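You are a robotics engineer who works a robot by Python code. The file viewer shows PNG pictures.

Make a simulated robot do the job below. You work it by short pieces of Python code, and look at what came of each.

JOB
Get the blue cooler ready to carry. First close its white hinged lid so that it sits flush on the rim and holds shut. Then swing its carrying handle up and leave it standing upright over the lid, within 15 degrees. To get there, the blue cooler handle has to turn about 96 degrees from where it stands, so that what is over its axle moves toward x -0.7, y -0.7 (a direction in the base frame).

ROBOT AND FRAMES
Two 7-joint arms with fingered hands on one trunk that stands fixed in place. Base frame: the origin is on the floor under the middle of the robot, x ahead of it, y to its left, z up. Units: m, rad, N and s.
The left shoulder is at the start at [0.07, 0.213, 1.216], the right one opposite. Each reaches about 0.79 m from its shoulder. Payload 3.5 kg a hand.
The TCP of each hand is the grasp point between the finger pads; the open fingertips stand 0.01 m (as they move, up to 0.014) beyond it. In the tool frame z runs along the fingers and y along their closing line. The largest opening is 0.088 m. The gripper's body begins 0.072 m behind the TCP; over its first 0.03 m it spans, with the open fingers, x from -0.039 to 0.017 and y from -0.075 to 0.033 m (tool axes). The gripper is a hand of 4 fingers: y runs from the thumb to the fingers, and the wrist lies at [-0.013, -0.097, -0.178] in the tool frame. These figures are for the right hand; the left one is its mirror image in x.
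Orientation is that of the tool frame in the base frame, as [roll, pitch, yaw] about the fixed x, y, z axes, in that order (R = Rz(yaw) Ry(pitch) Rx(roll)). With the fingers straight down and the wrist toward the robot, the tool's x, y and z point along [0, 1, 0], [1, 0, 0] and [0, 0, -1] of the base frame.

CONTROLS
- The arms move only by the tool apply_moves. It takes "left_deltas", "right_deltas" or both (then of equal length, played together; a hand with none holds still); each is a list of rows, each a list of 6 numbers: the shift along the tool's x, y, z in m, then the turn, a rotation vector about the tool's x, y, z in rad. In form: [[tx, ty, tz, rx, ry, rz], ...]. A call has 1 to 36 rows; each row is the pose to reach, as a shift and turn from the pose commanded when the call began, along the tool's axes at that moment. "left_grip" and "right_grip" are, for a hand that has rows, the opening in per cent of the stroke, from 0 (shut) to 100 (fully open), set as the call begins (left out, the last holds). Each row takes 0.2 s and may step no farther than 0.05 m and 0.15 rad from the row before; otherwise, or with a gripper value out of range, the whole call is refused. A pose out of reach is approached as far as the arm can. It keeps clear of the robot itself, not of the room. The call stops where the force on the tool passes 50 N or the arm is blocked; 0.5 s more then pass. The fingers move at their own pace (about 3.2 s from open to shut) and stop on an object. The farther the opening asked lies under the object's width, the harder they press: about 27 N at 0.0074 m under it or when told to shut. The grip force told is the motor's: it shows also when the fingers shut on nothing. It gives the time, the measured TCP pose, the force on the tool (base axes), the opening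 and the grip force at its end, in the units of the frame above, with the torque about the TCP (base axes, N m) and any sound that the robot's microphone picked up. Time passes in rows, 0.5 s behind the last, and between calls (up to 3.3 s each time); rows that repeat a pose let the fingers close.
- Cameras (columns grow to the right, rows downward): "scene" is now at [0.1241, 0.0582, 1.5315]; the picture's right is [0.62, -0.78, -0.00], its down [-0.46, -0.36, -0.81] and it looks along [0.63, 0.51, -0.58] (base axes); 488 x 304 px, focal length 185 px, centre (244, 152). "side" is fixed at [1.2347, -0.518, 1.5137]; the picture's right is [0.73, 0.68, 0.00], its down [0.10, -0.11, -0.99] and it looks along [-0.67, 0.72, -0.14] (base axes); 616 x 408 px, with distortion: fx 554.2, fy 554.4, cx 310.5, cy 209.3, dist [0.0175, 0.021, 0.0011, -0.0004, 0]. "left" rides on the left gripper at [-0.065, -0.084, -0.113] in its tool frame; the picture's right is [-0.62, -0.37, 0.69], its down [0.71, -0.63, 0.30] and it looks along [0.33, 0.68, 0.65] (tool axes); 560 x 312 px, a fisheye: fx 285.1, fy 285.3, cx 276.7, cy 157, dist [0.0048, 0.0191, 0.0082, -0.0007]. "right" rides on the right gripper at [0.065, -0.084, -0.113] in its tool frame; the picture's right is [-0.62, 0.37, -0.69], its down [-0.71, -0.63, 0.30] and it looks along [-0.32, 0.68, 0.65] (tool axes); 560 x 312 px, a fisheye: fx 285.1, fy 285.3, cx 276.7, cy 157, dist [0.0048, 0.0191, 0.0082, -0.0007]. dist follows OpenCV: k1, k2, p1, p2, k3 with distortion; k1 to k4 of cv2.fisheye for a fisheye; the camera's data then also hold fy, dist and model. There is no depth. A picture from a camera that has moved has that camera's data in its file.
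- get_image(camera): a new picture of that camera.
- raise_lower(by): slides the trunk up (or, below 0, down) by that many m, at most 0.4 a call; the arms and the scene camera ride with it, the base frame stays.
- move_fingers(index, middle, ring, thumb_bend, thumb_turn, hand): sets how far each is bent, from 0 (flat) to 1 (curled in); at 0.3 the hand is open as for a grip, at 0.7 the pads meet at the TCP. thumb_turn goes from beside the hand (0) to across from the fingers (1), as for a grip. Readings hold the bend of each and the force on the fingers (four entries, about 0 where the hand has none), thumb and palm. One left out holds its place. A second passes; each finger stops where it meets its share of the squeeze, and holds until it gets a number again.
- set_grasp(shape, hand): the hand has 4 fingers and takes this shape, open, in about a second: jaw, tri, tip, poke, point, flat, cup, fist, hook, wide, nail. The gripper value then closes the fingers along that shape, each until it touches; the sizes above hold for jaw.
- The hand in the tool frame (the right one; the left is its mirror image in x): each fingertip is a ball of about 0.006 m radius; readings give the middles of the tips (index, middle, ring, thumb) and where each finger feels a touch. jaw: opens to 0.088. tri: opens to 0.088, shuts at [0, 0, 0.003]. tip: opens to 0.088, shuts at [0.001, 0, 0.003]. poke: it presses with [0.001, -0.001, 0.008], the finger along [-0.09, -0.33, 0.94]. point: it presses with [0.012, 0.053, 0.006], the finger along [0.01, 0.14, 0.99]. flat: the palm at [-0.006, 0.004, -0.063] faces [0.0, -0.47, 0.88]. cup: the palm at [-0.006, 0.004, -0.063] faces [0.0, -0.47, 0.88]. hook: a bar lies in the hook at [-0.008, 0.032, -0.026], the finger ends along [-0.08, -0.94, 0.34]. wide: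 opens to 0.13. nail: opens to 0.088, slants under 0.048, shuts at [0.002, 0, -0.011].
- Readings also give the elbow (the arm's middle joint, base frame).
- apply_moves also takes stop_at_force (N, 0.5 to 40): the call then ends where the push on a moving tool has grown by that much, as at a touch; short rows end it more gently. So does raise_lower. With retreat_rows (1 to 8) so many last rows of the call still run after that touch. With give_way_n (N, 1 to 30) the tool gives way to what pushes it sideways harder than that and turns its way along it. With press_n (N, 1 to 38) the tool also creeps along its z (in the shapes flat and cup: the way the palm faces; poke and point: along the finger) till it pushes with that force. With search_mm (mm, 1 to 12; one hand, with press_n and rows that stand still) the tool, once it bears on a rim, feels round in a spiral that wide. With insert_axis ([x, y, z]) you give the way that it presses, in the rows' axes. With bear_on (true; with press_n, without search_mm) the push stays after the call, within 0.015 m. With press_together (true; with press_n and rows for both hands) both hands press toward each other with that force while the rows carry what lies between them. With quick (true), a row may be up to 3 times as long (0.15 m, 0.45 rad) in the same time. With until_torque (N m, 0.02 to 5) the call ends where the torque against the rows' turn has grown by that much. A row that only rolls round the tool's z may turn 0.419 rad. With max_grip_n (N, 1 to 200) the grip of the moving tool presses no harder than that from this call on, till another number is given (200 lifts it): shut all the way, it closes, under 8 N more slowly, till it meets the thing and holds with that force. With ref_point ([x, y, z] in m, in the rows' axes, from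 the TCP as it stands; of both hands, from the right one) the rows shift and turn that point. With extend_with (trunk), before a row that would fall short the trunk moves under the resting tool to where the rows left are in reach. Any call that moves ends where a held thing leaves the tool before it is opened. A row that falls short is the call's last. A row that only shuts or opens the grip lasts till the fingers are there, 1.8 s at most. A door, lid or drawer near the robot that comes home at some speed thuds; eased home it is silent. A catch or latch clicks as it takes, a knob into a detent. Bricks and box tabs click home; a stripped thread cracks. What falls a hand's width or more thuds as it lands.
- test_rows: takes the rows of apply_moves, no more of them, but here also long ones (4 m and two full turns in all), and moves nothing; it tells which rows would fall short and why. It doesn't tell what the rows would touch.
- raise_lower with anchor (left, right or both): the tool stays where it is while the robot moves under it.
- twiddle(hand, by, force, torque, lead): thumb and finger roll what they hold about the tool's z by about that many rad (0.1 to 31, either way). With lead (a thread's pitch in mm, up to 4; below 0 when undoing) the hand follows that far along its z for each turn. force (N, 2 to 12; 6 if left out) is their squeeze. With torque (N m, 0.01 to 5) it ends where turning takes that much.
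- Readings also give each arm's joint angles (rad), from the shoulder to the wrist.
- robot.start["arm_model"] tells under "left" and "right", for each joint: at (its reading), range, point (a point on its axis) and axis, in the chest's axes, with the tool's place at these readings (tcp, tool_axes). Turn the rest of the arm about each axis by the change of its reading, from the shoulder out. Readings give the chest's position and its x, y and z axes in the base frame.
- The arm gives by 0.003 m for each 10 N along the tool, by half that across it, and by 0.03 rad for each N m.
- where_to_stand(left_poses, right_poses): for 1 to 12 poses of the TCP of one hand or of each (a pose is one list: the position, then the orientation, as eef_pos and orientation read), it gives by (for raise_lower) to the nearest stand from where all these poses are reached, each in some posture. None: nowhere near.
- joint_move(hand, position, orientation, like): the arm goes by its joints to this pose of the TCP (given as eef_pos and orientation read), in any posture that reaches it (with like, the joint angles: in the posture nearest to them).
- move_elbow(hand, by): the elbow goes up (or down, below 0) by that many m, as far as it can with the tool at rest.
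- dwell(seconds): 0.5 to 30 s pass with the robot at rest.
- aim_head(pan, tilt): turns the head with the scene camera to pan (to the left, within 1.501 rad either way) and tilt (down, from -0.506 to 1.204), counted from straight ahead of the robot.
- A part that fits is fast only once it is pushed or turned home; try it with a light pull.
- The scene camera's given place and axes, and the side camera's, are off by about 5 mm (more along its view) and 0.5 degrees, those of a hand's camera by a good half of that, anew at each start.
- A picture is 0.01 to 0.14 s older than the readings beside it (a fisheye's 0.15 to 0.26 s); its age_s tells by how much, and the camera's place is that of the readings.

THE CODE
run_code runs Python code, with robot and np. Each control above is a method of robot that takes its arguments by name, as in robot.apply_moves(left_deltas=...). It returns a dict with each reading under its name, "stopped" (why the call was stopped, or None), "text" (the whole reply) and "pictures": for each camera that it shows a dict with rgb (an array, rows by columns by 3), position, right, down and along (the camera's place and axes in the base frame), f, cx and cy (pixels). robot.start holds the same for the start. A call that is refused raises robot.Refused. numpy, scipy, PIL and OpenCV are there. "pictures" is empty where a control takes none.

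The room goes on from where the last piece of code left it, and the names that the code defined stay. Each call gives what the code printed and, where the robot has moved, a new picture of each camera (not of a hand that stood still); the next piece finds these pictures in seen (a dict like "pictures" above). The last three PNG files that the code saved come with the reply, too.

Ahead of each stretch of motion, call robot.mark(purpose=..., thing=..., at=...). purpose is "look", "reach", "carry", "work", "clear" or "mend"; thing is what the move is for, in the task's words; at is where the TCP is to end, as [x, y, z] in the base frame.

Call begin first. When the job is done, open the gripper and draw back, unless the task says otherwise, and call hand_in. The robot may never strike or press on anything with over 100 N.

Request:
begin()

```text
The code runs in /workdir/runs/start0.
time_s: 0.0
left_eef_pos: [0.5005, 0.2151, 1.383]
left_orientation: [-3.138, 0.001, 1.571]
left_contact_force: [-1.4, 0.0, -0.7]
left_ft_torque: [0.01, 0.01, -0.03]
left_width: 0.0875
left_grip_force: 0.0
left_shape: jaw
left_bend: [0.3, 0.3, 0.3, 0.3, 0.97]
left_finger forces: [0.0, 0.1, 0.0, 0.0, 0.1, 0.0]
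left_fingertips: [[-0.0054, 0.0489, 0.0024], [0.0092, 0.0499, 0.0036], [0.0224, 0.0502, -0.0002], [-0.0005, -0.0498, 0.0008]]
left_joint angles: [2.965, 0.272, 0.565, 1.321, 1.011, -0.869, -0.644]
left_elbow: [0.1435, 0.2754, 1.4946]
right_eef_pos: [0.3998, 0.0771, 1.4563]
right_orientation: [-3.138, 0.0, 1.571]
right_contact_force: [-0.8, 0.6, 0.1]
right_ft_torque: [-0.01, 0.0, 0.01]
right_width: 0.0876
right_grip_force: 0.1
right_shape: jaw
right_bend: [0.3, 0.3, 0.3, 0.3, 0.97]
right_finger forces: [0.0, 0.0, 0.0, 0.0, 0.0, 0.1]
right_fingertips: [[0.0052, 0.0493, 0.0018], [-0.0088, 0.0498, 0.0031], [-0.0229, 0.0501, -0.0003], [0.0004, -0.0507, 0.0009]]
right_joint angles: [2.965, -0.346, 0.304, 0.695, -0.895, -1.571, 1.351]
right_elbow: [0.1431, -0.1032, 1.4818]
trunk travel left (down, up): [-0.779, 0.061]
chest position: [0.0029, 0.0022, 1.2162]
chest axes: [[1.0, 0.0004, -0.0022], [-0.0004, 1.0, -0.0011], [0.0022, 0.0011, 1.0]]
head pan, tilt: [0.674, 0.623]
at 0 s; pictures: scene, right, left, side
```

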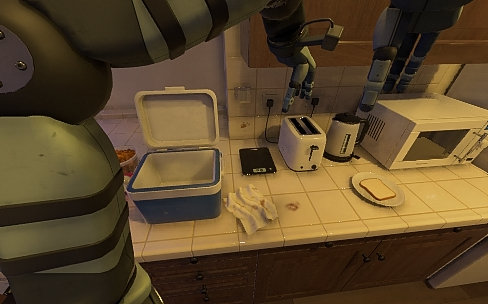

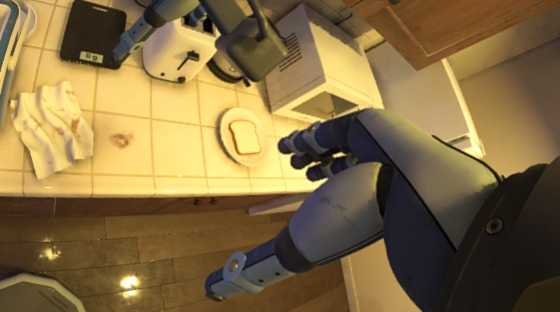

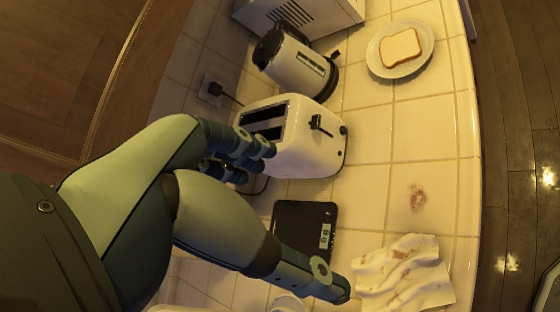

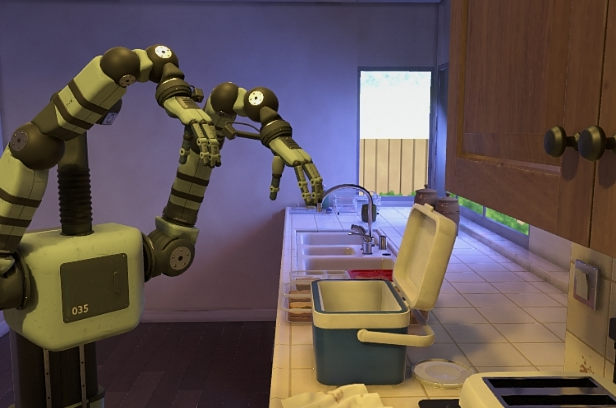

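```python
import numpy as np, cv2
from PIL import Image
S=robot.start
print(S.keys())
for k,p in S['pictures'].items():
    print(k,{a:(b if a!='rgb' else b.shape) for a,b in p.items()})
print(S['arm_model'])
def zoom(p,box,s,name,grid=True):
    im=p['rgb'] if isinstance(p,dict) else p
    x0,y0,x1,y1=box
    c=cv2.resize(np.ascontiguousarray(im[y0:y1,x0:x1]),None,fx=s,fy=s,interpolation=cv2.INTER_CUBIC)
    if grid:
        for x in range((x0+9)//10*10,x1,10):
            X=int((x-x0+.5)*s); cv2.line(c,(X,0),(X,8),(255,255,255),1)
            if x%20==0: cv2.putText(c,str(x),(X-12,22),0,.4,(0,255,255),1)
        for y in range((y0+9)//10*10,y1,10):
            Y=int((y-y0+.5)*s); cv2.line(c,(0,Y),(8,Y),(255,255,255),1)
            if y%20==0: cv2.putText(c,str(y),(10,Y+4),0,.4,(0,255,255),1)
    Image.fromarray(c).save(name)
zoom(S['pictures']['scene'],(105,75,255,235),6,'a.png')
zoom(S['pictures']['side'],(290,190,480,400),5,'b.png')
```

```text
dict_keys(['stopped', 'text', 'time_s', 'left_eef_pos', 'left_orientation', 'left_contact_force', 'left_ft_torque', 'left_width', 'left_grip_force', 'left_shape', 'left_bend', 'left_finger forces', 'left_fingertips', 'left_joint angles', 'left_elbow', 'right_eef_pos', 'right_orientation', 'right_contact_force', 'right_ft_torque', 'right_width', 'right_grip_force', 'right_shape', 'right_bend', 'right_finger forces', 'right_fingertips', 'right_joint angles', 'right_elbow', 'trunk travel left (down, up)', 'chest position', 'chest axes', 'head pan, tilt', 'pictures', 'arm_model'])
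scene {'position': array([0.1241, 0.0582, 1.5315]), 'right': array([ 6.247e-01, -7.809e-01, -5.000e-04]), 'down': array([-0.457 , -0.365 , -0.8111]), 'along': array([ 0.6332,  0.5069, -0.5849]), 'f': 184.6, 'cx': 244.0, 'cy': 152.0, 'age_s': 0.021, 'rgb': (304, 488, 3)}
right {'position': array([0.3155, 0.1431, 1.5686]), 'right': array([ 0.3692, -0.6191,  0.6931]), 'down': array([-0.6302, -0.7149, -0.303 ]), 'along': array([ 0.6831, -0.3249, -0.6541]), 'f': 285.1, 'cx': 276.7, 'cy': 157.0, 'fy': 285.3, 'dist': array([ 0.0048,  0.0191,  0.0082, -0.0007]), 'model': 'fisheye', 'age_s': 0.225, 'rgb': (312, 560, 3)}
left {'position': array([0.4171, 0.1488, 1.4966]), 'right': array([-0.3695, -0.62  , -0.6922]), 'down': array([-0.6304,  0.7145, -0.3035]), 'along': array([ 0.6827,  0.3242, -0.6548]), 'f': 285.1, 'cx': 276.7, 'cy': 157.0, 'fy': 285.3, 'dist': array([ 0.0048,  0.0191,  0.0082, -0.0007]), 'model': 'fisheye', 'age_s': 0.19, 'rgb': (312, 560, 3)}
side {'position': array([ 1.2347, -0.518 ,  1.5137]), 'right': array([0.7326, 0.6807, 0.    ]), 'down': array([ 0.0976, -0.1051, -0.9897]), 'along': array([-0.6736,  0.725 , -0.1434]), 'f': 554.2, 'cx': 310.5, 'cy': 209.3, 'fy': 554.4, 'dist': array([ 0.0175,  0.021 ,  0.0011, -0.0004,  0.    ]), 'model': 'radial', 'age_s': 0.036, 'rgb': (408, 616, 3)}
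{'left': {'at': [2.96514, 0.27192, 0.56601, 1.32104, 1.01072, -0.8683, -0.64403], 'range': [[-1.15192, 2.96706], [-0.40143, 2.56563], [-2.56563, 2.56563], [0.03491, 2.51327], [-1.46608, 1.46608], [-2.00713, 2.00713], [-3.00197, 3.00197]], 'point': [[0.0673, 0.1441, 0.0005], [0.0673, 0.2115, 0.0005], [0.0821, 0.2352, 0.0846], [0.1414, 0.2755, 0.2804], [0.3329, 0.1905, 0.3579], [0.3963, 0.2236, 0.3474], [0.4296, 0.2237, 0.3036]], 'axis': [[0.0, -1.0, -0.0011], [-0.9849, -0.0002, 0.1734], [-0.167, -0.2675, -0.949], [0.4888, 0.8134, -0.3153], [-0.0497, 0.3868, 0.9208], [0.4783, -0.8002, 0.3619], [-0.6045, -0.0009, 0.7966]], 'slides': [False, False, False, False, False, False, False], 'tcp': [0.4938, 0.2112, 0.1699], 'tool_axes': [[0.0, 1.0, 0.0012], [1.0, 0.0, 0.0033], [0.0033, 0.0012, -1.0]]}, 'right': {'at': [2.96566, -0.34505, 0.30404, 0.69464, -0.89535, -1.57027, 1.35141], 'range': [[-1.15192, 2.96706], [-0.40143, 2.56563], [-2.56563, 2.56563], [0.03491, 2.51327], [-1.46608, 1.46608], [-2.00713, 2.00713], [-3.00197, 3.00197]], 'point': [[0.0673, -0.1467, 0.0001], [0.0673, -0.2142, 0.0001], [0.0817, -0.1844, 0.0822], [0.142, -0.1065, 0.266], [0.2831, -0.0091, 0.4094], [0.2956, 0.0614, 0.419], [0.3288, 0.0615, 0.3752]], 'axis': [[0.0, -1.0, -0.0011], [0.9849, 0.0002, -0.1729], [0.1627, 0.3373, 0.9272], [-0.3507, 0.8982, -0.2652], [0.6044, 0.0008, -0.7967], [0.7776, -0.2184, 0.5896], [0.6045, 0.0013, -0.7966]], 'slides': [False, False, False, False, False, False, False], 'tcp': [0.3931, 0.0743, 0.2415], 'tool_axes': [[-0.0002, 1.0, 0.0015], [1.0, 0.0002, 0.0033], [0.0033, 0.0015, -1.0]]}}
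at 0 s; pictures: a.png, b.png
```

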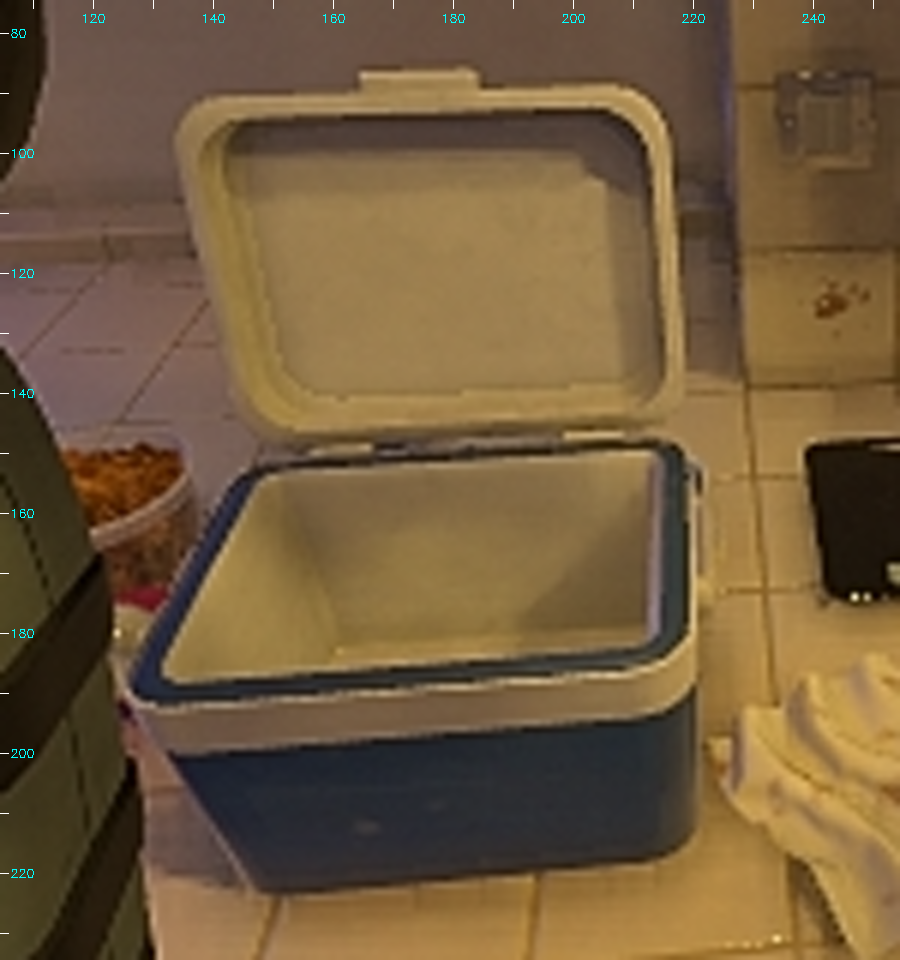

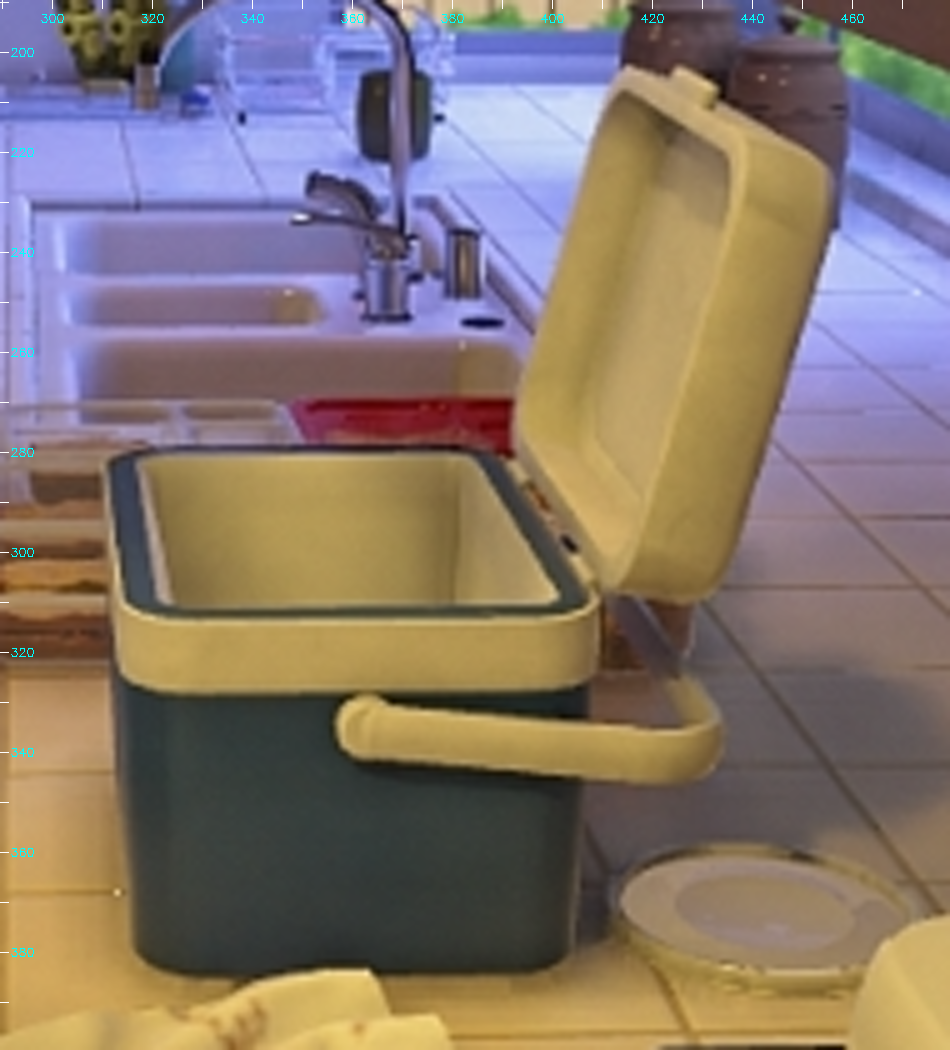

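```python
np.set_printoptions(precision=4,suppress=True)
from scipy.spatial.transform import Rotation as Rot
def camR(p):
    R=np.stack([p['right'],p['down'],p['along']],1); U,_,Vt=np.linalg.svd(R); return U@Vt
def Kof(p): return np.array([[p['f'],0,p['cx']],[0,p.get('fy',p['f']),p['cy']],[0,0,1.]])
def ray(p,uv):
    uv=np.array(uv,float).reshape(1,1,2)
    if p.get('model')=='fisheye': n=cv2.fisheye.undistortPoints(uv,Kof(p),np.array(p['dist'],float)).ravel()
    elif 'dist' in p: n=cv2.undistortPoints(uv,Kof(p),np.array(p['dist'],float)).ravel()
    else: n=(uv.ravel()-[p['cx'],p['cy']])/p['f']
    d=camR(p)@np.array([n[0],n[1],1]); return np.array(p['position']),d/np.linalg.norm(d)
def proj(p,P):
    P=np.atleast_2d(P); c=(P-p['position'])@camR(p)
    if p.get('model')=='fisheye':
        r=np.hypot(c[:,0],c[:,1]); th=np.arctan2(r,c[:,2]); k=p['dist']
        td=th*(1+k[0]*th**2+k[1]*th**4+k[2]*th**6+k[3]*th**8)
        return np.stack([p['f']*td*c[:,0]/r+p['cx'],p['fy']*td*c[:,1]/r+p['cy']],1)
    return cv2.projectPoints(c.reshape(-1,1,3),np.zeros(3),np.zeros(3),Kof(p),np.array(p.get('dist',np.zeros(5)),float))[0].reshape(-1,2)
def tri(*obs):
    A=np.zeros((3,3));b=np.zeros(3);rs=[]
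    for p,uv in obs:
        o,d=ray(p,uv);M=np.eye(3)-np.outer(d,d);A+=M;b+=M@o;rs.append((o,M))
    X=np.linalg.solve(A,b);return X,[round(float(np.linalg.norm(M@(X-o))),4) for o,M in rs]
def onz(p,uv,z):
    o,d=ray(p,uv);return o+d*(z-o[2])/d[2]
sc=S['pictures']['scene'];sd=S['pictures']['side'];lf=S['pictures']['left'];rt=S['pictures']['right']
print('tab',tri((sc,(174.3,87)),(sd,(428,206))))
print('pivot',tri((sc,(222,173.5)),(sd,(360.5,335))))
print('hinge R end',tri((sc,(209,146.5)),(sd,(408,305))))
print('hinge L end',tri((sc,(154,149)),(sd,(392,283))))
print('stain',tri((sc,(292,206.5)),(lf,(418,198)),(rt,(122,140))))
print('toast',tri((sc,(377,188.5)),(lf,(400,48)),(rt,(245,137))))
zoom(rt,(0,0,140,140),6,'a.png')
zoom(sc,(0,0,488,304),2.5,'b.png',False)
zoom(sd,(0,0,616,408),2,'c.png',False)
```

```text
tab (array([0.5089, 0.6994, 1.3233]), [0.002, 0.002])
pivot (array([0.4862, 0.4574, 1.0443]), [0.0005, 0.0005])
hinge R end (array([0.5349, 0.5761, 1.0969]), [0.0012, 0.0012])
hinge L end (array([0.3798, 0.7389, 1.0917]), [0.0039, 0.0039])
stain (array([0.629 , 0.2047, 0.9046]), [0.0035, 0.0019, 0.0042])
toast (array([ 0.9456, -0.0458,  0.9134]), [0.0021, 0.0037, 0.0022])
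at 0 s; pictures: a.png, b.png, c.png
```

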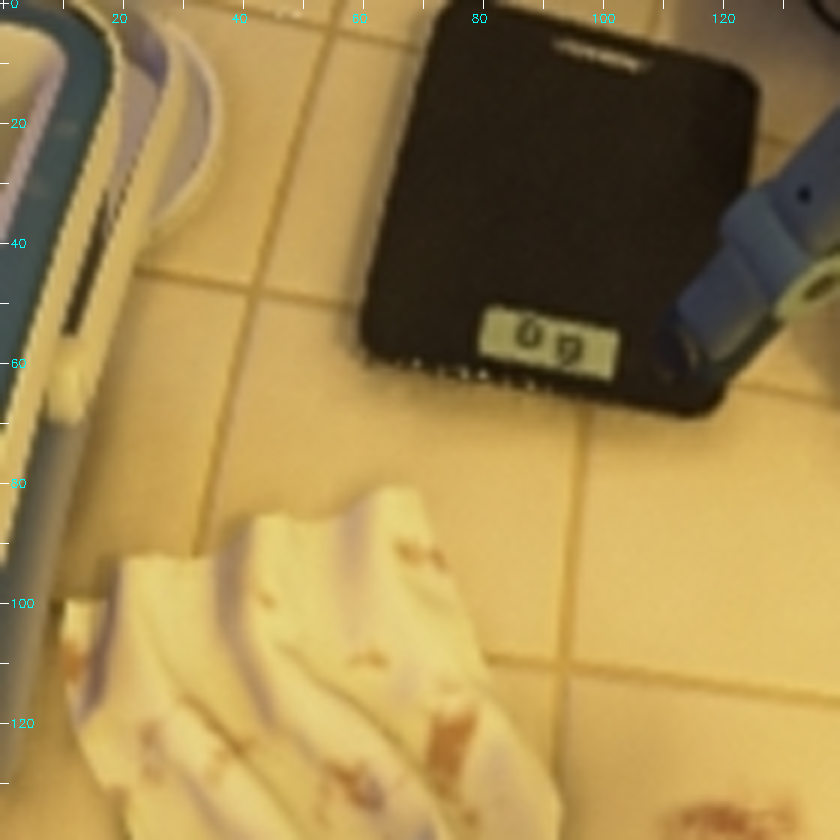

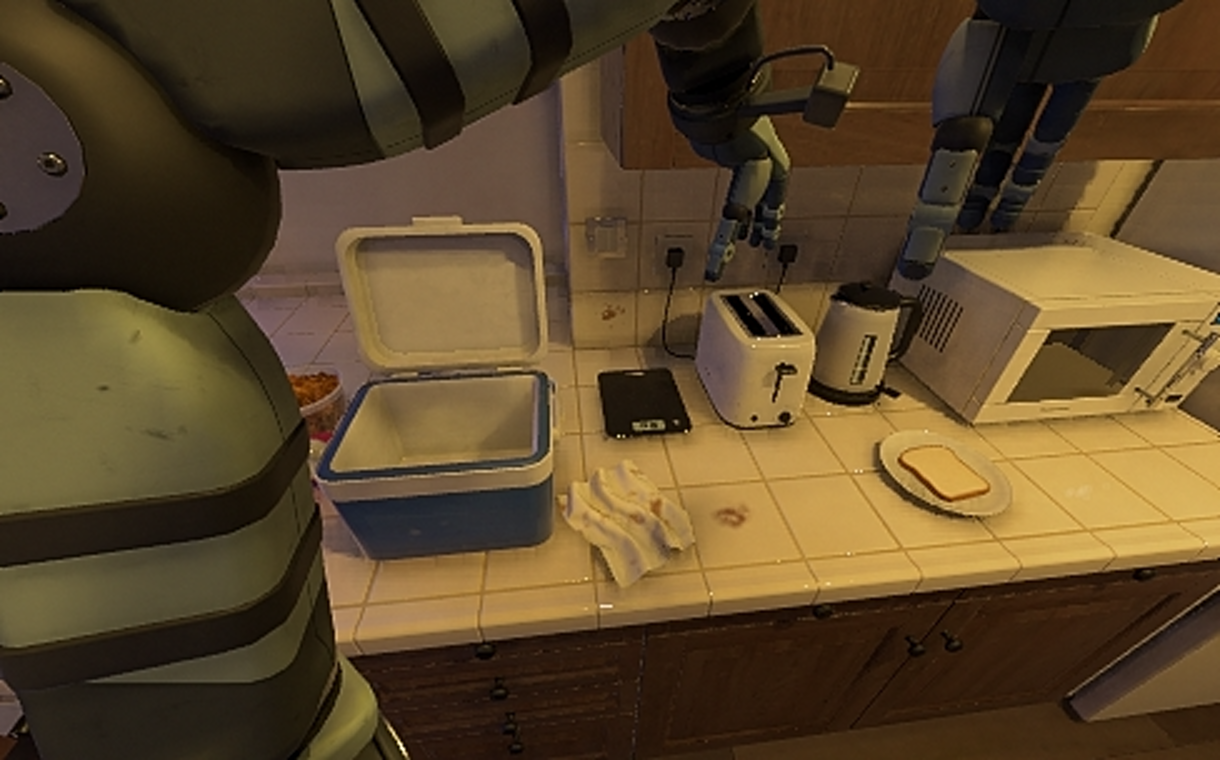

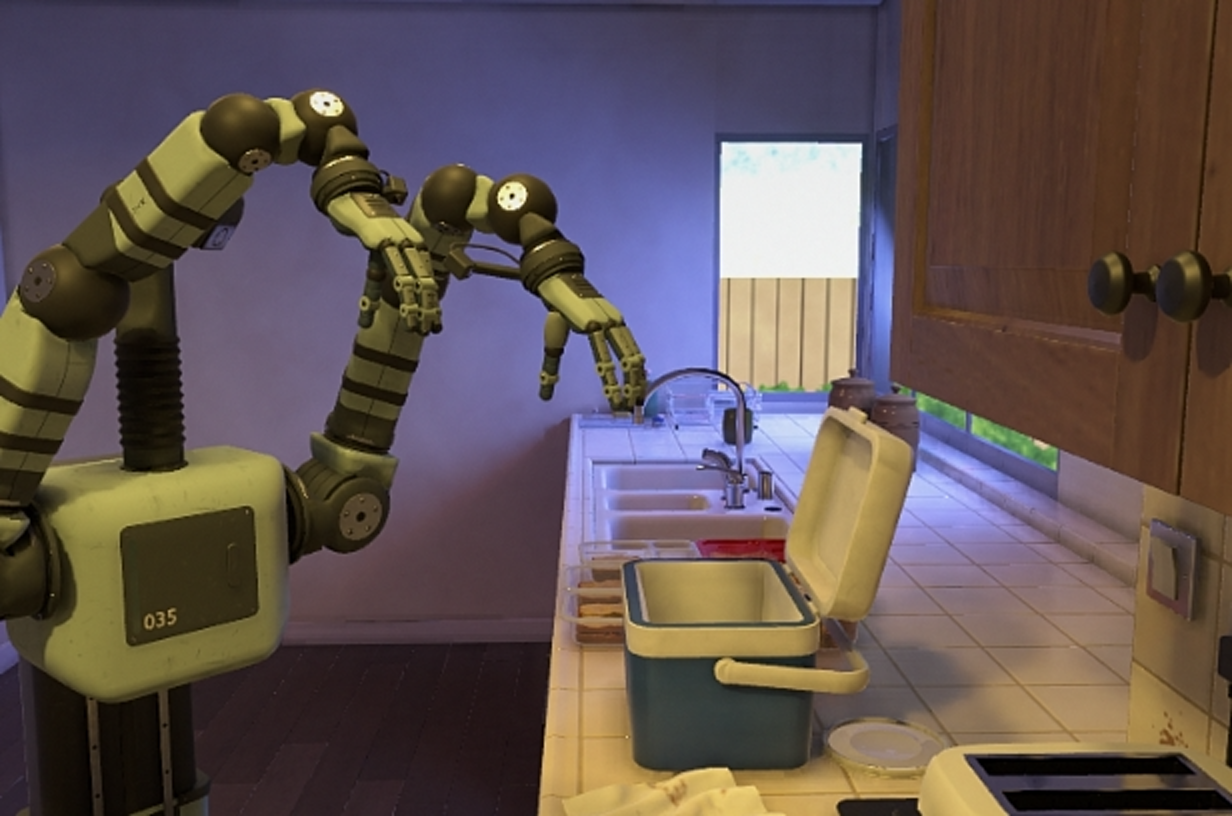

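```python
from scipy.optimize import least_squares
def zs(X,Y): return (105+X/6-.5,75+Y/6-.5)
def zd(X,Y): return (290+X/5-.5,190+Y/5-.5)
def zr(X,Y): return (X/6-.5,Y/6-.5)
# outer edge of blue rim
rs=[zs(*q) for q in [(200,703),(300,696),(450,686),(600,674),(660,660),(688,625),(688,560),(686,490),(672,445),(620,443),(500,449),(400,455),(280,462),(240,477),(200,549),(160,625),(131,685)]]
rd=[zd(*q) for q in [(200,617),(350,618),(500,617),(570,612),(587,595),(550,536),(510,475),(470,447),(350,447),(200,449),(125,452),(108,470),(114,530),(122,590),(145,612)]]
def sdf(q,a,b,r):
    d=np.abs(q)-[a-r,b-r]; return np.linalg.norm(np.maximum(d,0))+min(max(d),0)-r
def res(x):
    cx,cy,z,yaw,a,b,r=x; u=np.array([np.cos(yaw),np.sin(yaw)]);v=np.array([-u[1],u[0]]);o=[]
    for p,L in((sc,rs),(sd,rd)):
        for uv in L:
            P=onz(p,uv,z)[:2]-[cx,cy];o.append(sdf(np.array([P@u,P@v]),a,b,r))
    return o
f=least_squares(res,[.38,.58,1.09,.75,.1,.15,.03]);print(f.x,np.degrees(f.x[3]),np.array(res(f.x)))
C=np.array([f.x[0],f.x[1],0]);yaw=f.x[3]
U=np.array([np.cos(yaw),np.sin(yaw),0]);V=np.array([-U[1],U[0],0]);Z=np.array([0,0,1.])
B=np.stack([U,V,Z],1)
def toC(P): return (np.array(P)-C)@B
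def toW(q): return C+np.array(q)@B.T
def onv(p,uv,v):
    o,d=ray(p,uv); return toC(o+d*(v-(o-C)@V)/(d@V))
for P in [[0.5089,0.6994,1.3233],[0.4862,0.4574,1.0443],[0.5349,0.5761,1.0969],[0.3798,0.7389,1.0917]]: print(toC(P))
print('shoulders',toC([.07,.213,1.216]),toC([.07,-.213,1.216]))
print('pivot',toC(tri((sc,zs(705,592)),(sd,zd(358,728)),(rt,zr(82,390)))[0]))
for n,q,v in [('piv',(358,728),-.165),('arm top',(640,728),-.163),('arm bot',(640,782),-.163),('bar out',(722,735),-.13),('bar top',(700,680),-.07),('lid hinge-side bottom',(620,590),-.13),('lid hinge-side top',(715,597),-.13),('lid front bottom',(735,125),-.125),('lid front top',(828,165),-.125),('base',(350,975),-.145),('band bot',(350,692),-.152)]:
    print(n,onv(sd,zd(*q),v))
print('round lid',toC(onz(sd,zd(770,910),.91)),toC(onz(sd,zd(612,910),.91)))
print('cab corner',toC(tri((sc,(249.5,67)),(sd,(446,191)))[0]),tri((sc,(249.5,67)),(sd,(446,191))))
```

```text
[0.3773 0.5707 1.0927 0.7801 0.1101 0.1474 0.0298] 44.69669892122938 [ 0.0013  0.0018  0.0029  0.0025  0.001   0.0028  0.0026  0.0011 -0.0007
 -0.0033 -0.0019 -0.002  -0.0005  0.003   0.0002 -0.0012  0.     -0.0039
 -0.0004  0.0002  0.0005  0.0018  0.002   0.0013  0.0031 -0.0006 -0.0023
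 -0.0015 -0.002  -0.0015 -0.002  -0.004 ]
[ 0.184  -0.0011  1.3233]
[-0.0023 -0.1572  1.0443]
[ 0.1158 -0.1071  1.0969]
[0.1201 0.1178 1.0917]
shoulders [-0.4701 -0.0382  1.216 ] [-0.7697 -0.341   1.216 ]
pivot [-0.0025 -0.1627  1.045 ]
piv [-0.0023 -0.165   1.0466]
arm top [ 0.1281 -0.163   1.0445]
arm bot [ 0.1287 -0.163   1.0186]
bar out [ 0.1749 -0.13    1.0279]
bar top [ 0.179 -0.07   1.033]
lid hinge-side bottom [ 0.1246 -0.13    1.0993]
lid hinge-side top [ 0.1696 -0.13    1.0955]
lid front bottom [ 0.1733 -0.125   1.3188]
lid front top [ 0.217 -0.125  1.3  ]
base [-0.002  -0.145   0.9179]
band bot [-0.0045 -0.152   1.059 ]
round lid [ 0.2196 -0.0631  0.91  ] [ 0.1402 -0.0611  0.91  ]
cab corner [ 0.1508 -0.2788  1.3927] (array([0.6806, 0.4786, 1.3927]), [0.0023, 0.0023])
at 0 s; pictures: none, as the robot has not moved
```

```python
H=np.array([.117,0,1.095]);PV=np.array([-.002,0,1.045])
def er(t): t=np.radians(t);return np.array([-np.cos(t),0,np.sin(t)])
def en(t): t=np.radians(t);return np.array([np.sin(t),0,np.cos(t)])
ev=np.array([0,1.,0])
def rrect(a,b,r,n=6):
    o=[]
    for k,(sx,sy) in enumerate([(1,1),(-1,1),(-1,-1),(1,-1)]):
        for t in np.linspace(k*np.pi/2,(k+1)*np.pi/2,n): o.append([sx*(a-r)+r*np.cos(t),sy*(b-r)+r*np.sin(t)])
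    return np.array(o+[o[0]])
def model(th,ph,RH=.174):
    L=[];q=rrect(.112,.149,.031)
    L.append(np.c_[q,np.full(len(q),1.093)])
    for n in (0,.047): L.append(np.array([H+er(th)*(H[0]-a)+ev*b+en(th)*n for a,b in q]))
    for n in (.003,.012): L.append(np.array([H+er(th)*r+ev*b+en(th)*n for r,b in [(.229,-.035),(.242,-.035),(.242,.035),(.229,.035)]]))
    c=.03;pts=[(0,-.16)]+[(RH-c+c*np.sin(t),-.16+c-c*np.cos(t)) for t in np.linspace(0,np.pi/2,6)];pts+=[(a,-b) for a,b in pts[::-1]]
    for w in (-.012,.012): L.append(np.array([PV+en(ph)*a+ev*b+er(ph)*w for a,b in pts]))
    return L
def overlay(p,box,s,name,L,pts=()):
    x0,y0,x1,y1=box
    c=cv2.resize(np.ascontiguousarray(p['rgb'][y0:y1,x0:x1]),None,fx=s,fy=s,interpolation=cv2.INTER_CUBIC)
    for l in L:
        l=np.concatenate([np.linspace(a,b,6) for a,b in zip(l[:-1],l[1:])])
        uv=(proj(p,toW(l))-[x0,y0]+.5)*s;cv2.polylines(c,[uv.astype(np.int32)],False,(255,0,0),1,cv2.LINE_AA)
    for P in pts:
        uv=((proj(p,P)-[x0,y0]+.5)*s)[0];cv2.circle(c,tuple(int(a) for a in uv),3,(0,255,255),-1)
    Image.fromarray(c).save(name)
overlay(sd,(290,190,480,400),5,'a.png',model(104.5,96))
overlay(sc,(105,75,255,235),6,'b.png',model(104.5,96))
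def pose(r,h='left'): return np.array(r[h+'_eef_pos']),Rot.from_euler('xyz',r[h+'_orientation']).as_matrix()
def tipsW(r,h='left'):
    p,R=pose(r,h);return p+np.array(r[h+'_fingertips'])@R.T
overlay(sd,(195,70,345,220),6,'c.png',[],list(tipsW(S))+[lf['position']]+list(tipsW(S,'right')))
```

```text
at 0 s; pictures: a.png, b.png, c.png
```

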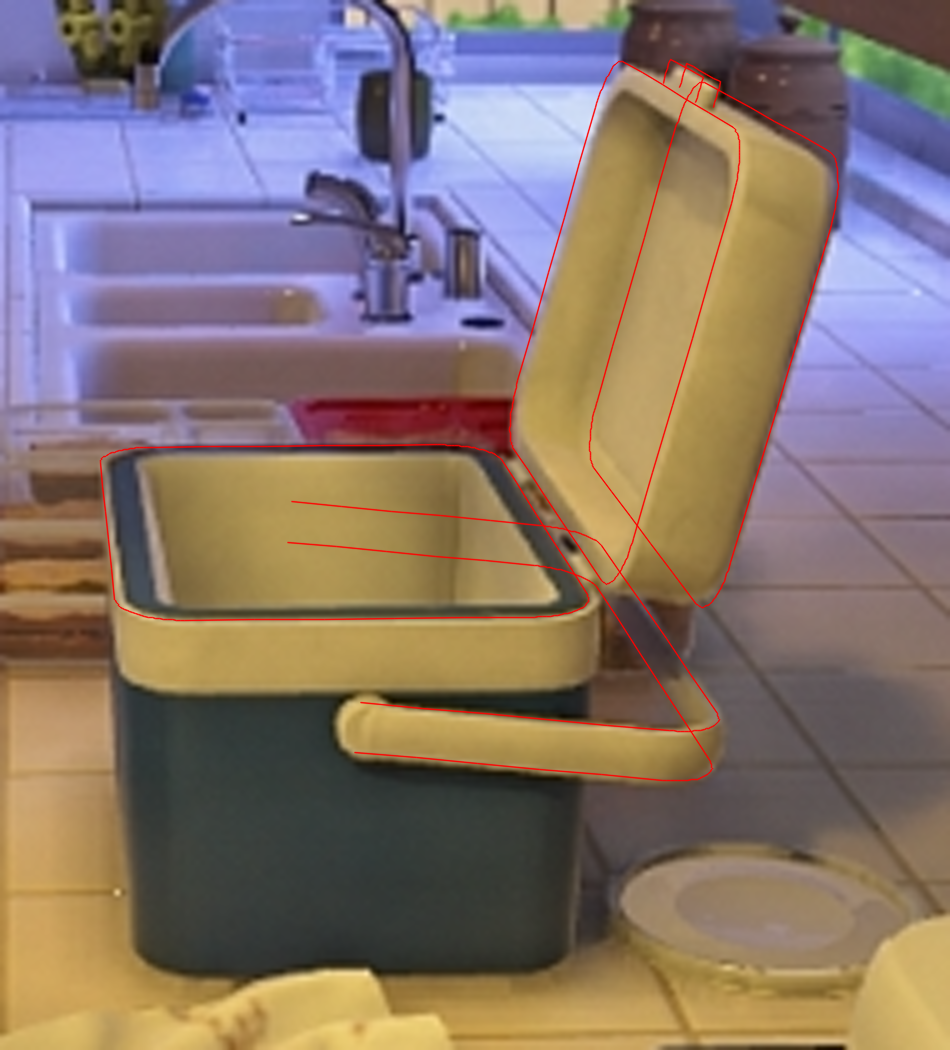

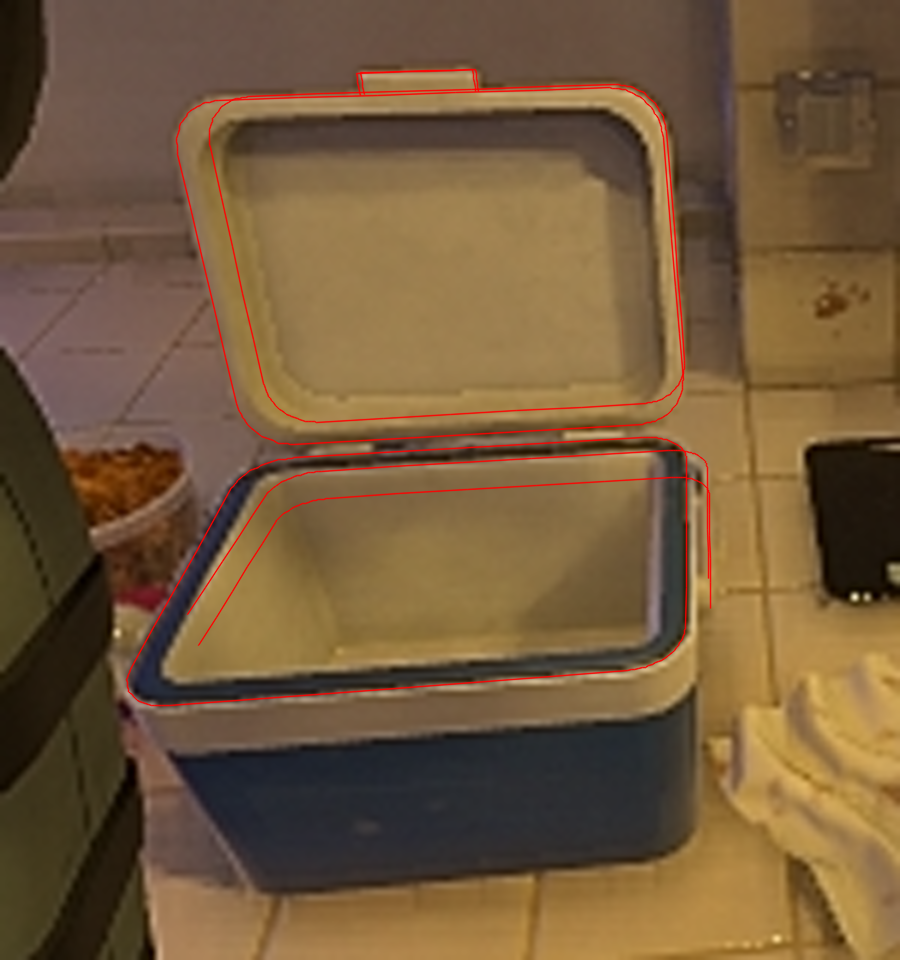

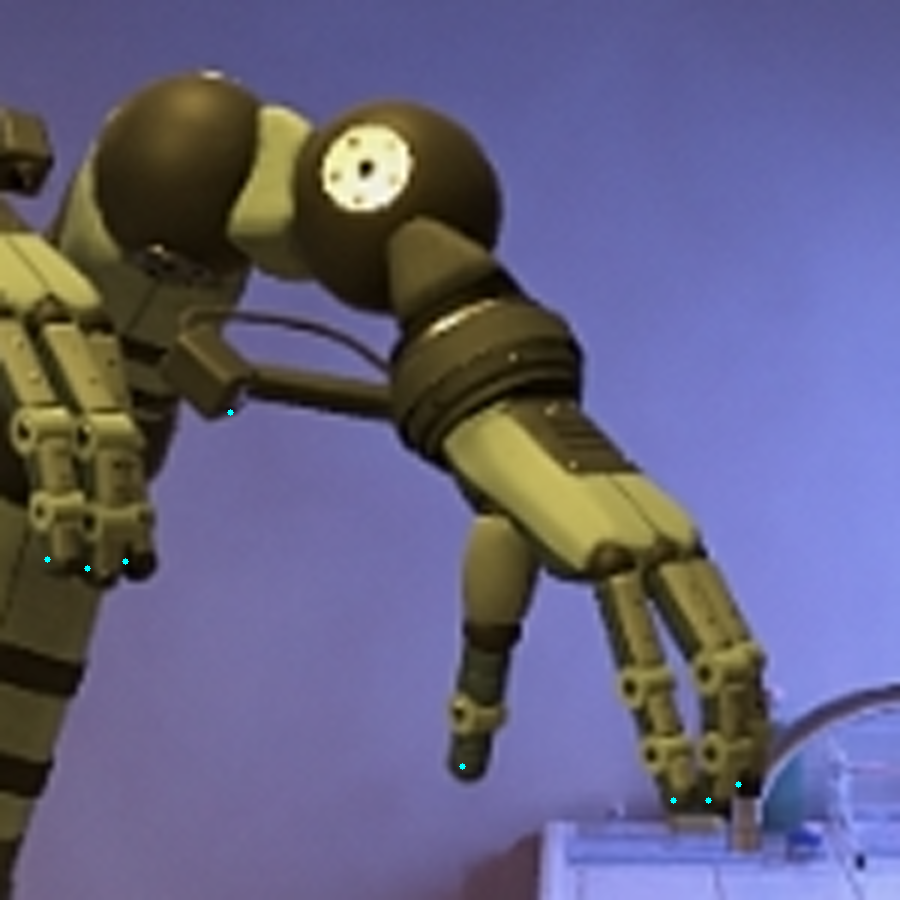

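```python
p0,R0=pose(S)
def ontoolx(X,Y,x):
    o,d=ray(sd,(195+(X-5)/6-.5,70+Y/6-.5));n=R0[:,0];t=(x-(o-p0)@n)/(d@n);return (o+d*t-p0)@R0
for n,X,Y,x in [('mcp',612,557,-.012),('pip',645,687,-.008),('dip',666,755,-.006),('tip',678,798,-.005),('thb',497,520,-.005),('thm',492,635,0),('ip',476,713,0),('tt',468,765,0),('w6',398,205,.013),('w6top',398,98,.013),('cam',200,365,-.07)]: print(n,ontoolx(X,Y,x))
AM=S['arm_model']['left']
q0=np.array(AM['at']);lim=np.array(AM['range']);JP=np.array(AM['point']);JA=np.array(AM['axis']);JA/=np.linalg.norm(JA,axis=1)[:,None]
chest=np.array(S['chest position']);CA=np.array(S['chest axes']).T
def fk(q,dz=0):
    R=np.eye(3);t=np.zeros(3);pts=[]
    for i in range(7):
        pts.append(R@JP[i]+t)
        Ri=Rot.from_rotvec(JA[i]*(q[i]-q0[i])).as_matrix()
        t=t+R@(JP[i]-Ri@JP[i]);R=R@Ri
    c=chest+[0,0,dz]
    return c+CA@(R@np.array(AM['tcp'])+t),CA@R@np.array(AM['tool_axes']).T,c+np.array(pts)@CA.T
print(fk(q0))
def ik(p,R,qi,dz=0,w=.003):
    def r(q):
        a,b,_=fk(q,dz);return np.r_[a-p,.2*Rot.from_matrix(b@R.T).as_rotvec(),w*(q-qi)]
    f=least_squares(r,np.clip(qi,lim[:,0]+1e-3,lim[:,1]-1e-3),bounds=(lim[:,0],lim[:,1]));return f.x,np.linalg.norm(f.fun[:6])
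def Rtilt(a):
    a=np.radians(a);z=np.array([np.sin(a),0,-np.cos(a)]);y=np.array([np.cos(a),0,np.sin(a)]);return B@np.stack([np.cross(y,z),y,z],1)
def P6(p,R): return [float(a) for a in np.r_[p,Rot.from_matrix(R).as_euler('xyz')]]
ft=np.array([.009,.05,.003])
for dz in (0,.055):
  for a in (10,20,30,40):
    for tip in ([.235,0,1.345],[.228,0,1.283]):
        R=Rtilt(a);p=toW(tip)-R@ft;q,e=ik(p,R,q0,dz);print(dz,a,tip,round(e,4),q)
for a in (10,20,30,40):
    R=Rtilt(a);print(a,robot.where_to_stand(left_poses=[P6(toW(t)-R@ft,R) for t in ([.235,0,1.345],[.228,0,1.283])])['text'])
```

```text
mcp [-0.012   0.0271 -0.0708]
pip [-0.008   0.0371 -0.0317]
dip [-0.006   0.0441 -0.0113]
tip [-0.005   0.0482  0.0016]
thb [-0.005  -0.0306 -0.0796]
thm [ 0.     -0.0385 -0.0424]
ip [ 0.     -0.0462 -0.0168]
tt [ 0.     -0.0501  0.0005]
w6 [ 0.013  -0.0956 -0.1797]
w6top [ 0.013  -0.0951 -0.214 ]
cam [-0.07   -0.0963 -0.1277]
(array([0.497 , 0.2138, 1.3848]), array([[-0.0004,  1.    ,  0.0011],
       [ 1.    ,  0.0004,  0.0001],
       [ 0.0001,  0.0011, -1.    ]]), array([[0.0701, 0.1463, 1.2164],
       [0.0701, 0.2137, 1.2163],
       [0.0851, 0.2375, 1.3004],
       [0.1448, 0.2781, 1.496 ],
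       [0.3365, 0.1932, 1.5732],
       [0.3999, 0.2263, 1.5625],
       [0.4331, 0.2264, 1.5186]]))
0 10 [0.235, 0, 1.345] 0.006 [ 2.3732  0.6787 -0.4863  0.215   0.0654 -1.1094 -0.1329]
0 10 [0.228, 0, 1.283] 0.0002 [ 2.519   0.7047 -0.0667  0.5678  0.7091 -0.7001 -0.7384]
0 20 [0.235, 0, 1.345] 0.0001 [ 2.6273  0.7073  0.01    0.6149  0.7213 -0.5193 -0.7972]
0 20 [0.228, 0, 1.283] 0.0001 [ 2.7972  0.8465  0.0444  0.9774  0.7353 -0.2073 -0.7926]
0 30 [0.235, 0, 1.345] 0.0001 [ 2.8742  0.8379  0.0405  1.0039  0.6643 -0.091  -0.8055]
0 30 [0.228, 0, 1.283] 0.0002 [ 2.9671  0.9014 -0.1068  1.2449  0.5667  0.0734 -0.7213]
0 40 [0.235, 0, 1.345] 0.0003 [ 2.9671  0.7557 -0.3041  1.2549  0.3349  0.1097 -0.5604]
0 40 [0.228, 0, 1.283] 0.0002 [ 2.9671  0.7844 -0.4073  1.4173  0.2369  0.2757 -0.5132]
0.055 10 [0.235, 0, 1.345] 0.0004 [ 2.4476  0.685  -0.1565  0.4662  0.5936 -0.8178 -0.6361]
0.055 10 [0.228, 0, 1.283] 0.0 [ 2.6039  0.824   0.063   0.8072  0.7654 -0.4203 -0.7916]
0.055 20 [0.235, 0, 1.345] 0.0 [ 2.7398  0.8275  0.0624  0.8923  0.7276 -0.26   -0.8023]
0.055 20 [0.228, 0, 1.283] 0.0001 [ 2.8305  0.9369  0.0057  1.1353  0.6755 -0.0582 -0.7598]
0.055 30 [0.235, 0, 1.345] 0.0001 [ 2.9258  0.9238 -0.0237  1.176   0.6026  0.0587 -0.7757]
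0.055 30 [0.228, 0, 1.283] 0.0002 [ 2.9671  0.9774 -0.1633  1.3466  0.4926  0.1988 -0.7141]
0.055 40 [0.235, 0, 1.345] 0.0002 [ 2.9671  0.8323 -0.3312  1.363   0.286   0.2547 -0.5808]
0.055 40 [0.228, 0, 1.283] 0.0002 [ 2.9671  0.9289 -0.3668  1.474   0.2209  0.4152 -0.629 ]
10 by: None
20 by: None
30 by: 0.0
40 by: 0.0
at 0 s; pictures: scene, side
```

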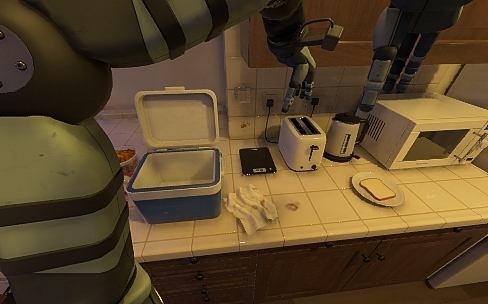

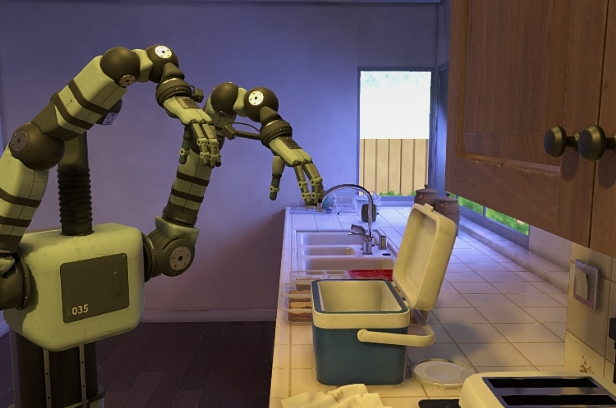

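```python
cmd=[p0.copy(),R0.copy()]
def rows_of(poses,base=None):
    p,R=base or cmd
    return [[float(a) for a in np.r_[R.T@(P-p),Rot.from_matrix(R.T@Q).as_rotvec()]] for P,Q in poses]
def tabpt(th,r=.237,n=.0075,v=0): return H+er(th)*r+en(th)*n+ev*v
for a in (5,10,15,20,25):
    R=Rtilt(a);T=toW(tabpt(104.5))
    ps=[(T+[0,0,.05]-U*.01,R),(T,R)]+[(toW(tabpt(t)),Rtilt(b)) for t,b in [(80,max(a,20)),(60,35),(40,50),(20,65),(0,80)]]
    r=robot.test_rows(left_deltas=rows_of(ps));print(a,r['text'])
    q=q0
    for P,Q in ps:
        q,e=ik(P,Q,q)
        if a==15: print(round(e,4),q,toC(fk(q)[2][3]))
```

```text
5 left hand would fall short: row 1, 2, 5, 6, 7 (row 1: the arm is stretched; short by 0.055 m and 0.087 rad; another posture of the arm reaches the last pose; with extend_with the robot looks for a place from which the rows are in reach)
left fingertips at the last pose, as now bent (base frame): [[0.302, 0.488, 1.151], [0.293, 0.499, 1.151], [0.281, 0.507, 1.152], [0.286, 0.479, 1.053]]
10 left hand would fall short: row 1, 2, 5, 6, 7 (row 1: the arm is stretched; short by 0.024 m and 0.035 rad; another posture of the arm reaches the last pose; with extend_with the robot looks for a place from which the rows are in reach)
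left fingertips at the last pose, as now bent (base frame): [[0.302, 0.488, 1.151], [0.293, 0.499, 1.151], [0.281, 0.507, 1.152], [0.286, 0.479, 1.053]]
15 left hand would fall short: row 3, 4, 5, 6, 7 (row 3: joint 1, 5 at its end (1 is at the shoulder); short by 0.005 m and 0.0 rad; another posture of the arm reaches the last pose; with extend_with the robot looks for a place from which the rows are in reach)
left fingertips at the last pose, as now bent (base frame): [[0.302, 0.488, 1.151], [0.293, 0.499, 1.151], [0.281, 0.507, 1.152], [0.286, 0.479, 1.053]]
0.0011 [ 2.4853  0.6344 -0.4212  0.2993  0.2984 -1.0328 -0.3696] [-0.2248 -0.0202  1.3829]
0.0001 [ 2.6011  0.6368 -0.3916  0.6254  0.341  -0.7746 -0.4109] [-0.2391 -0.0062  1.4004]
0.0016 [ 2.9671  1.1341  0.8568  1.1742  1.4661  0.3446 -1.1079] [-0.2568  0.115   1.3555]
0.0227 [ 1.4839  1.7785  2.5656  2.0276  1.4661  0.5963 -0.8748] [-0.2948  0.2003  1.2445]
0.0058 [ 1.5184  2.011   2.3773  2.5133  1.4154  0.7806 -0.5173] [-0.3514  0.233   1.2429]
0.0512 [ 2.0967  2.5656  0.861   2.5133 -0.6101  0.4418 -2.4559] [-0.4817  0.2263  1.0818]
0.0001 [ 2.2074  2.5656  0.1588  2.4869 -1.216  -0.0621 -2.9056] [-0.4818  0.2059  1.0477]
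20 left hand would fall short: row 3, 4, 5, 6, 7 (row 3: joint 1, 5 at its end (1 is at the shoulder); short by 0.005 m and 0.0 rad; another posture of the arm reaches the last pose; with extend_with the robot looks for a place from which the rows are in reach)
left fingertips at the last pose, as now bent (base frame): [[0.302, 0.488, 1.151], [0.293, 0.499, 1.151], [0.281, 0.507, 1.152], [0.286, 0.479, 1.053]]
25 left hand would fall short: row 3, 4, 5, 6, 7 (row 3: joint 1, 5 at its end (1 is at the shoulder); short by 0.006 m and 0.0 rad; another posture of the arm reaches the last pose; with extend_with the robot looks for a place from which the rows are in reach)
left fingertips at the last pose, as now bent (base frame): [[0.302, 0.488, 1.151], [0.293, 0.499, 1.151], [0.281, 0.507, 1.152], [0.286, 0.479, 1.053]]
at 0 s; pictures: scene, side
```

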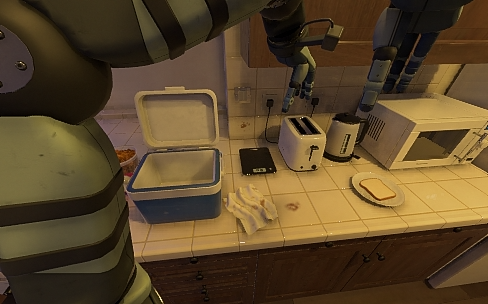

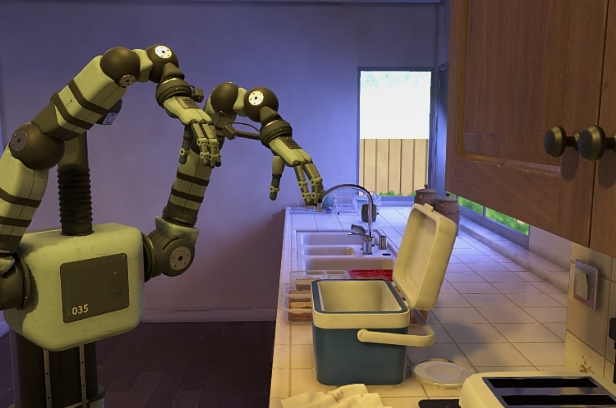

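```python
def rodr(a,t):
    K=np.array([[0,-a[2],a[1]],[a[2],0,-a[0]],[-a[1],a[0],0]]);return np.eye(3)+np.sin(t)*K+(1-np.cos(t))*K@K
TCP0=np.array(AM['tcp']);TA0=np.array(AM['tool_axes']).T
def fk(q,dz=0):
    R=np.eye(3);t=np.zeros(3);pts=[]
    for i in range(7):
        pts.append(R@JP[i]+t);Ri=rodr(JA[i],q[i]-q0[i]);t=t+R@(JP[i]-Ri@JP[i]);R=R@Ri
    c=chest+[0,0,dz]
    return c+CA@(R@TCP0+t),CA@R@TA0,c+np.array(pts)@CA.T
print(fk(np.array([0,0,0,.04,0,0,0]))[2]);print(fk(np.array([0,0,0,1.57,0,0,0])))
rng=np.random.default_rng(0)
def sols(P,Q,dz=0,n=25):
    o=[]
    for k in range(n):
        q,e=ik(P,Q,rng.uniform(lim[:,0],lim[:,1]),dz,.002)
        if e<.002 and all(np.abs(q-x).max()>.3 for x in o): o.append(q)
    return sorted(o,key=lambda q:fk(q,dz)[2][3][2])
for t,b in [(104.5,20),(60,30),(30,45),(0,55),(0,75)]:
    print(t,b)
    for q in sols(toW(tabpt(t)),Rtilt(b)): print('  ',q.round(2),toC(fk(q)[2][3]).round(2),toC(fk(q)[2][4]).round(2),round(np.minimum(q-lim[:,0],lim[:,1]-q).min(),2))
```

```text
[[0.0701 0.1463 1.2164]
 [0.0701 0.2137 1.2165]
 [0.0701 0.2137 1.1278]
 [0.0411 0.2137 0.9214]
 [0.0612 0.2138 0.6989]
 [0.0583 0.2137 0.6266]
 [0.0561 0.2137 0.5717]]
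(array([-0.453 ,  0.2009,  0.9217]), array([[-0.0004, -0.6013, -0.799 ],
       [ 1.    , -0.0002, -0.0003],
       [ 0.    , -0.799 ,  0.6013]]), array([[ 0.0701,  0.1463,  1.2164],
       [ 0.0701,  0.2137,  1.2165],
       [ 0.0701,  0.2137,  1.1278],
       [ 0.0411,  0.2137,  0.9214],
       [-0.1803,  0.2137,  0.8922],
       [-0.2526,  0.2136,  0.8922],
       [-0.3077,  0.2136,  0.8921]]))
104.5 20
   [ 2.01  1.    2.57  0.51  0.95  1.12 -2.25] [-0.2   0.03  1.31] [-0.02  0.06  1.44] 0.0
   [-1.02  2.15 -0.78  0.44  1.01  1.01 -2.15] [-0.2   0.03  1.33] [-0.02  0.06  1.45] 0.13
   [-1.15  2.52  0.26  0.42 -1.01  0.99  1.93] [-0.2  -0.05  1.34] [-0.01 -0.04  1.46] 0.0
   [ 2.37  0.78 -1.36  0.03 -1.01 -0.57  1.04] [-0.21  0.03  1.35] [-0.03  0.05  1.47] 0.0
   [ 2.32  0.91  1.88  0.22  1.07  0.7  -2.01] [-0.22  0.01  1.36] [-0.03  0.05  1.47] 0.19
   [ 2.18  0.62 -2.57  0.22 -1.1   0.58  1.71] [-0.22 -0.03  1.37] [-0.02 -0.03  1.48] 0.0
   [-0.71  2.38 -2.46  0.23  1.08 -0.25 -1.37] [-0.22 -0.02  1.37] [-0.03 -0.01  1.49] 0.1
   [ 2.35  0.6  -1.64  0.37 -1.04 -0.25  1.06] [-0.22 -0.02  1.38] [-0.03  0.03  1.49] 0.33
   [ 2.54  0.8   0.52  0.43  1.02 -0.27 -1.22] [-0.23  0.    1.38] [-0.03 -0.01  1.49] 0.4
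   [ 2.72  0.69 -0.18  0.78  0.57 -0.51 -0.64] [-0.25  0.02  1.41] [-0.04 -0.01  1.47] 0.24
   [-0.43  2.57  2.57  0.86  0.13 -0.59 -0.22] [-0.26  0.    1.42] [-0.04  0.    1.46] 0.0
   [ 2.68  0.54 -0.7   0.87 -0.03 -0.59 -0.08] [-0.26 -0.01  1.43] [-0.04  0.01  1.46] 0.28
60 30
   [ 1.01  0.67 -2.57  2.02  0.05  1.99  2.99] [-0.19 -0.04  1.12] [-0.17  0.    1.34] 0.0
   [ 2.36 -0.13 -1.84  1.95 -1.17  0.26  0.27] [-0.33 -0.19  1.43] [-0.23  0.01  1.45] 0.27
   [ 2.97 -0.09 -1.18  2.01 -0.44  0.07  0.  ] [-0.42 -0.08  1.51] [-0.23  0.01  1.44] 0.0
30 45
0 55
0 75
at 0 s; pictures: none, as the robot has not moved
```

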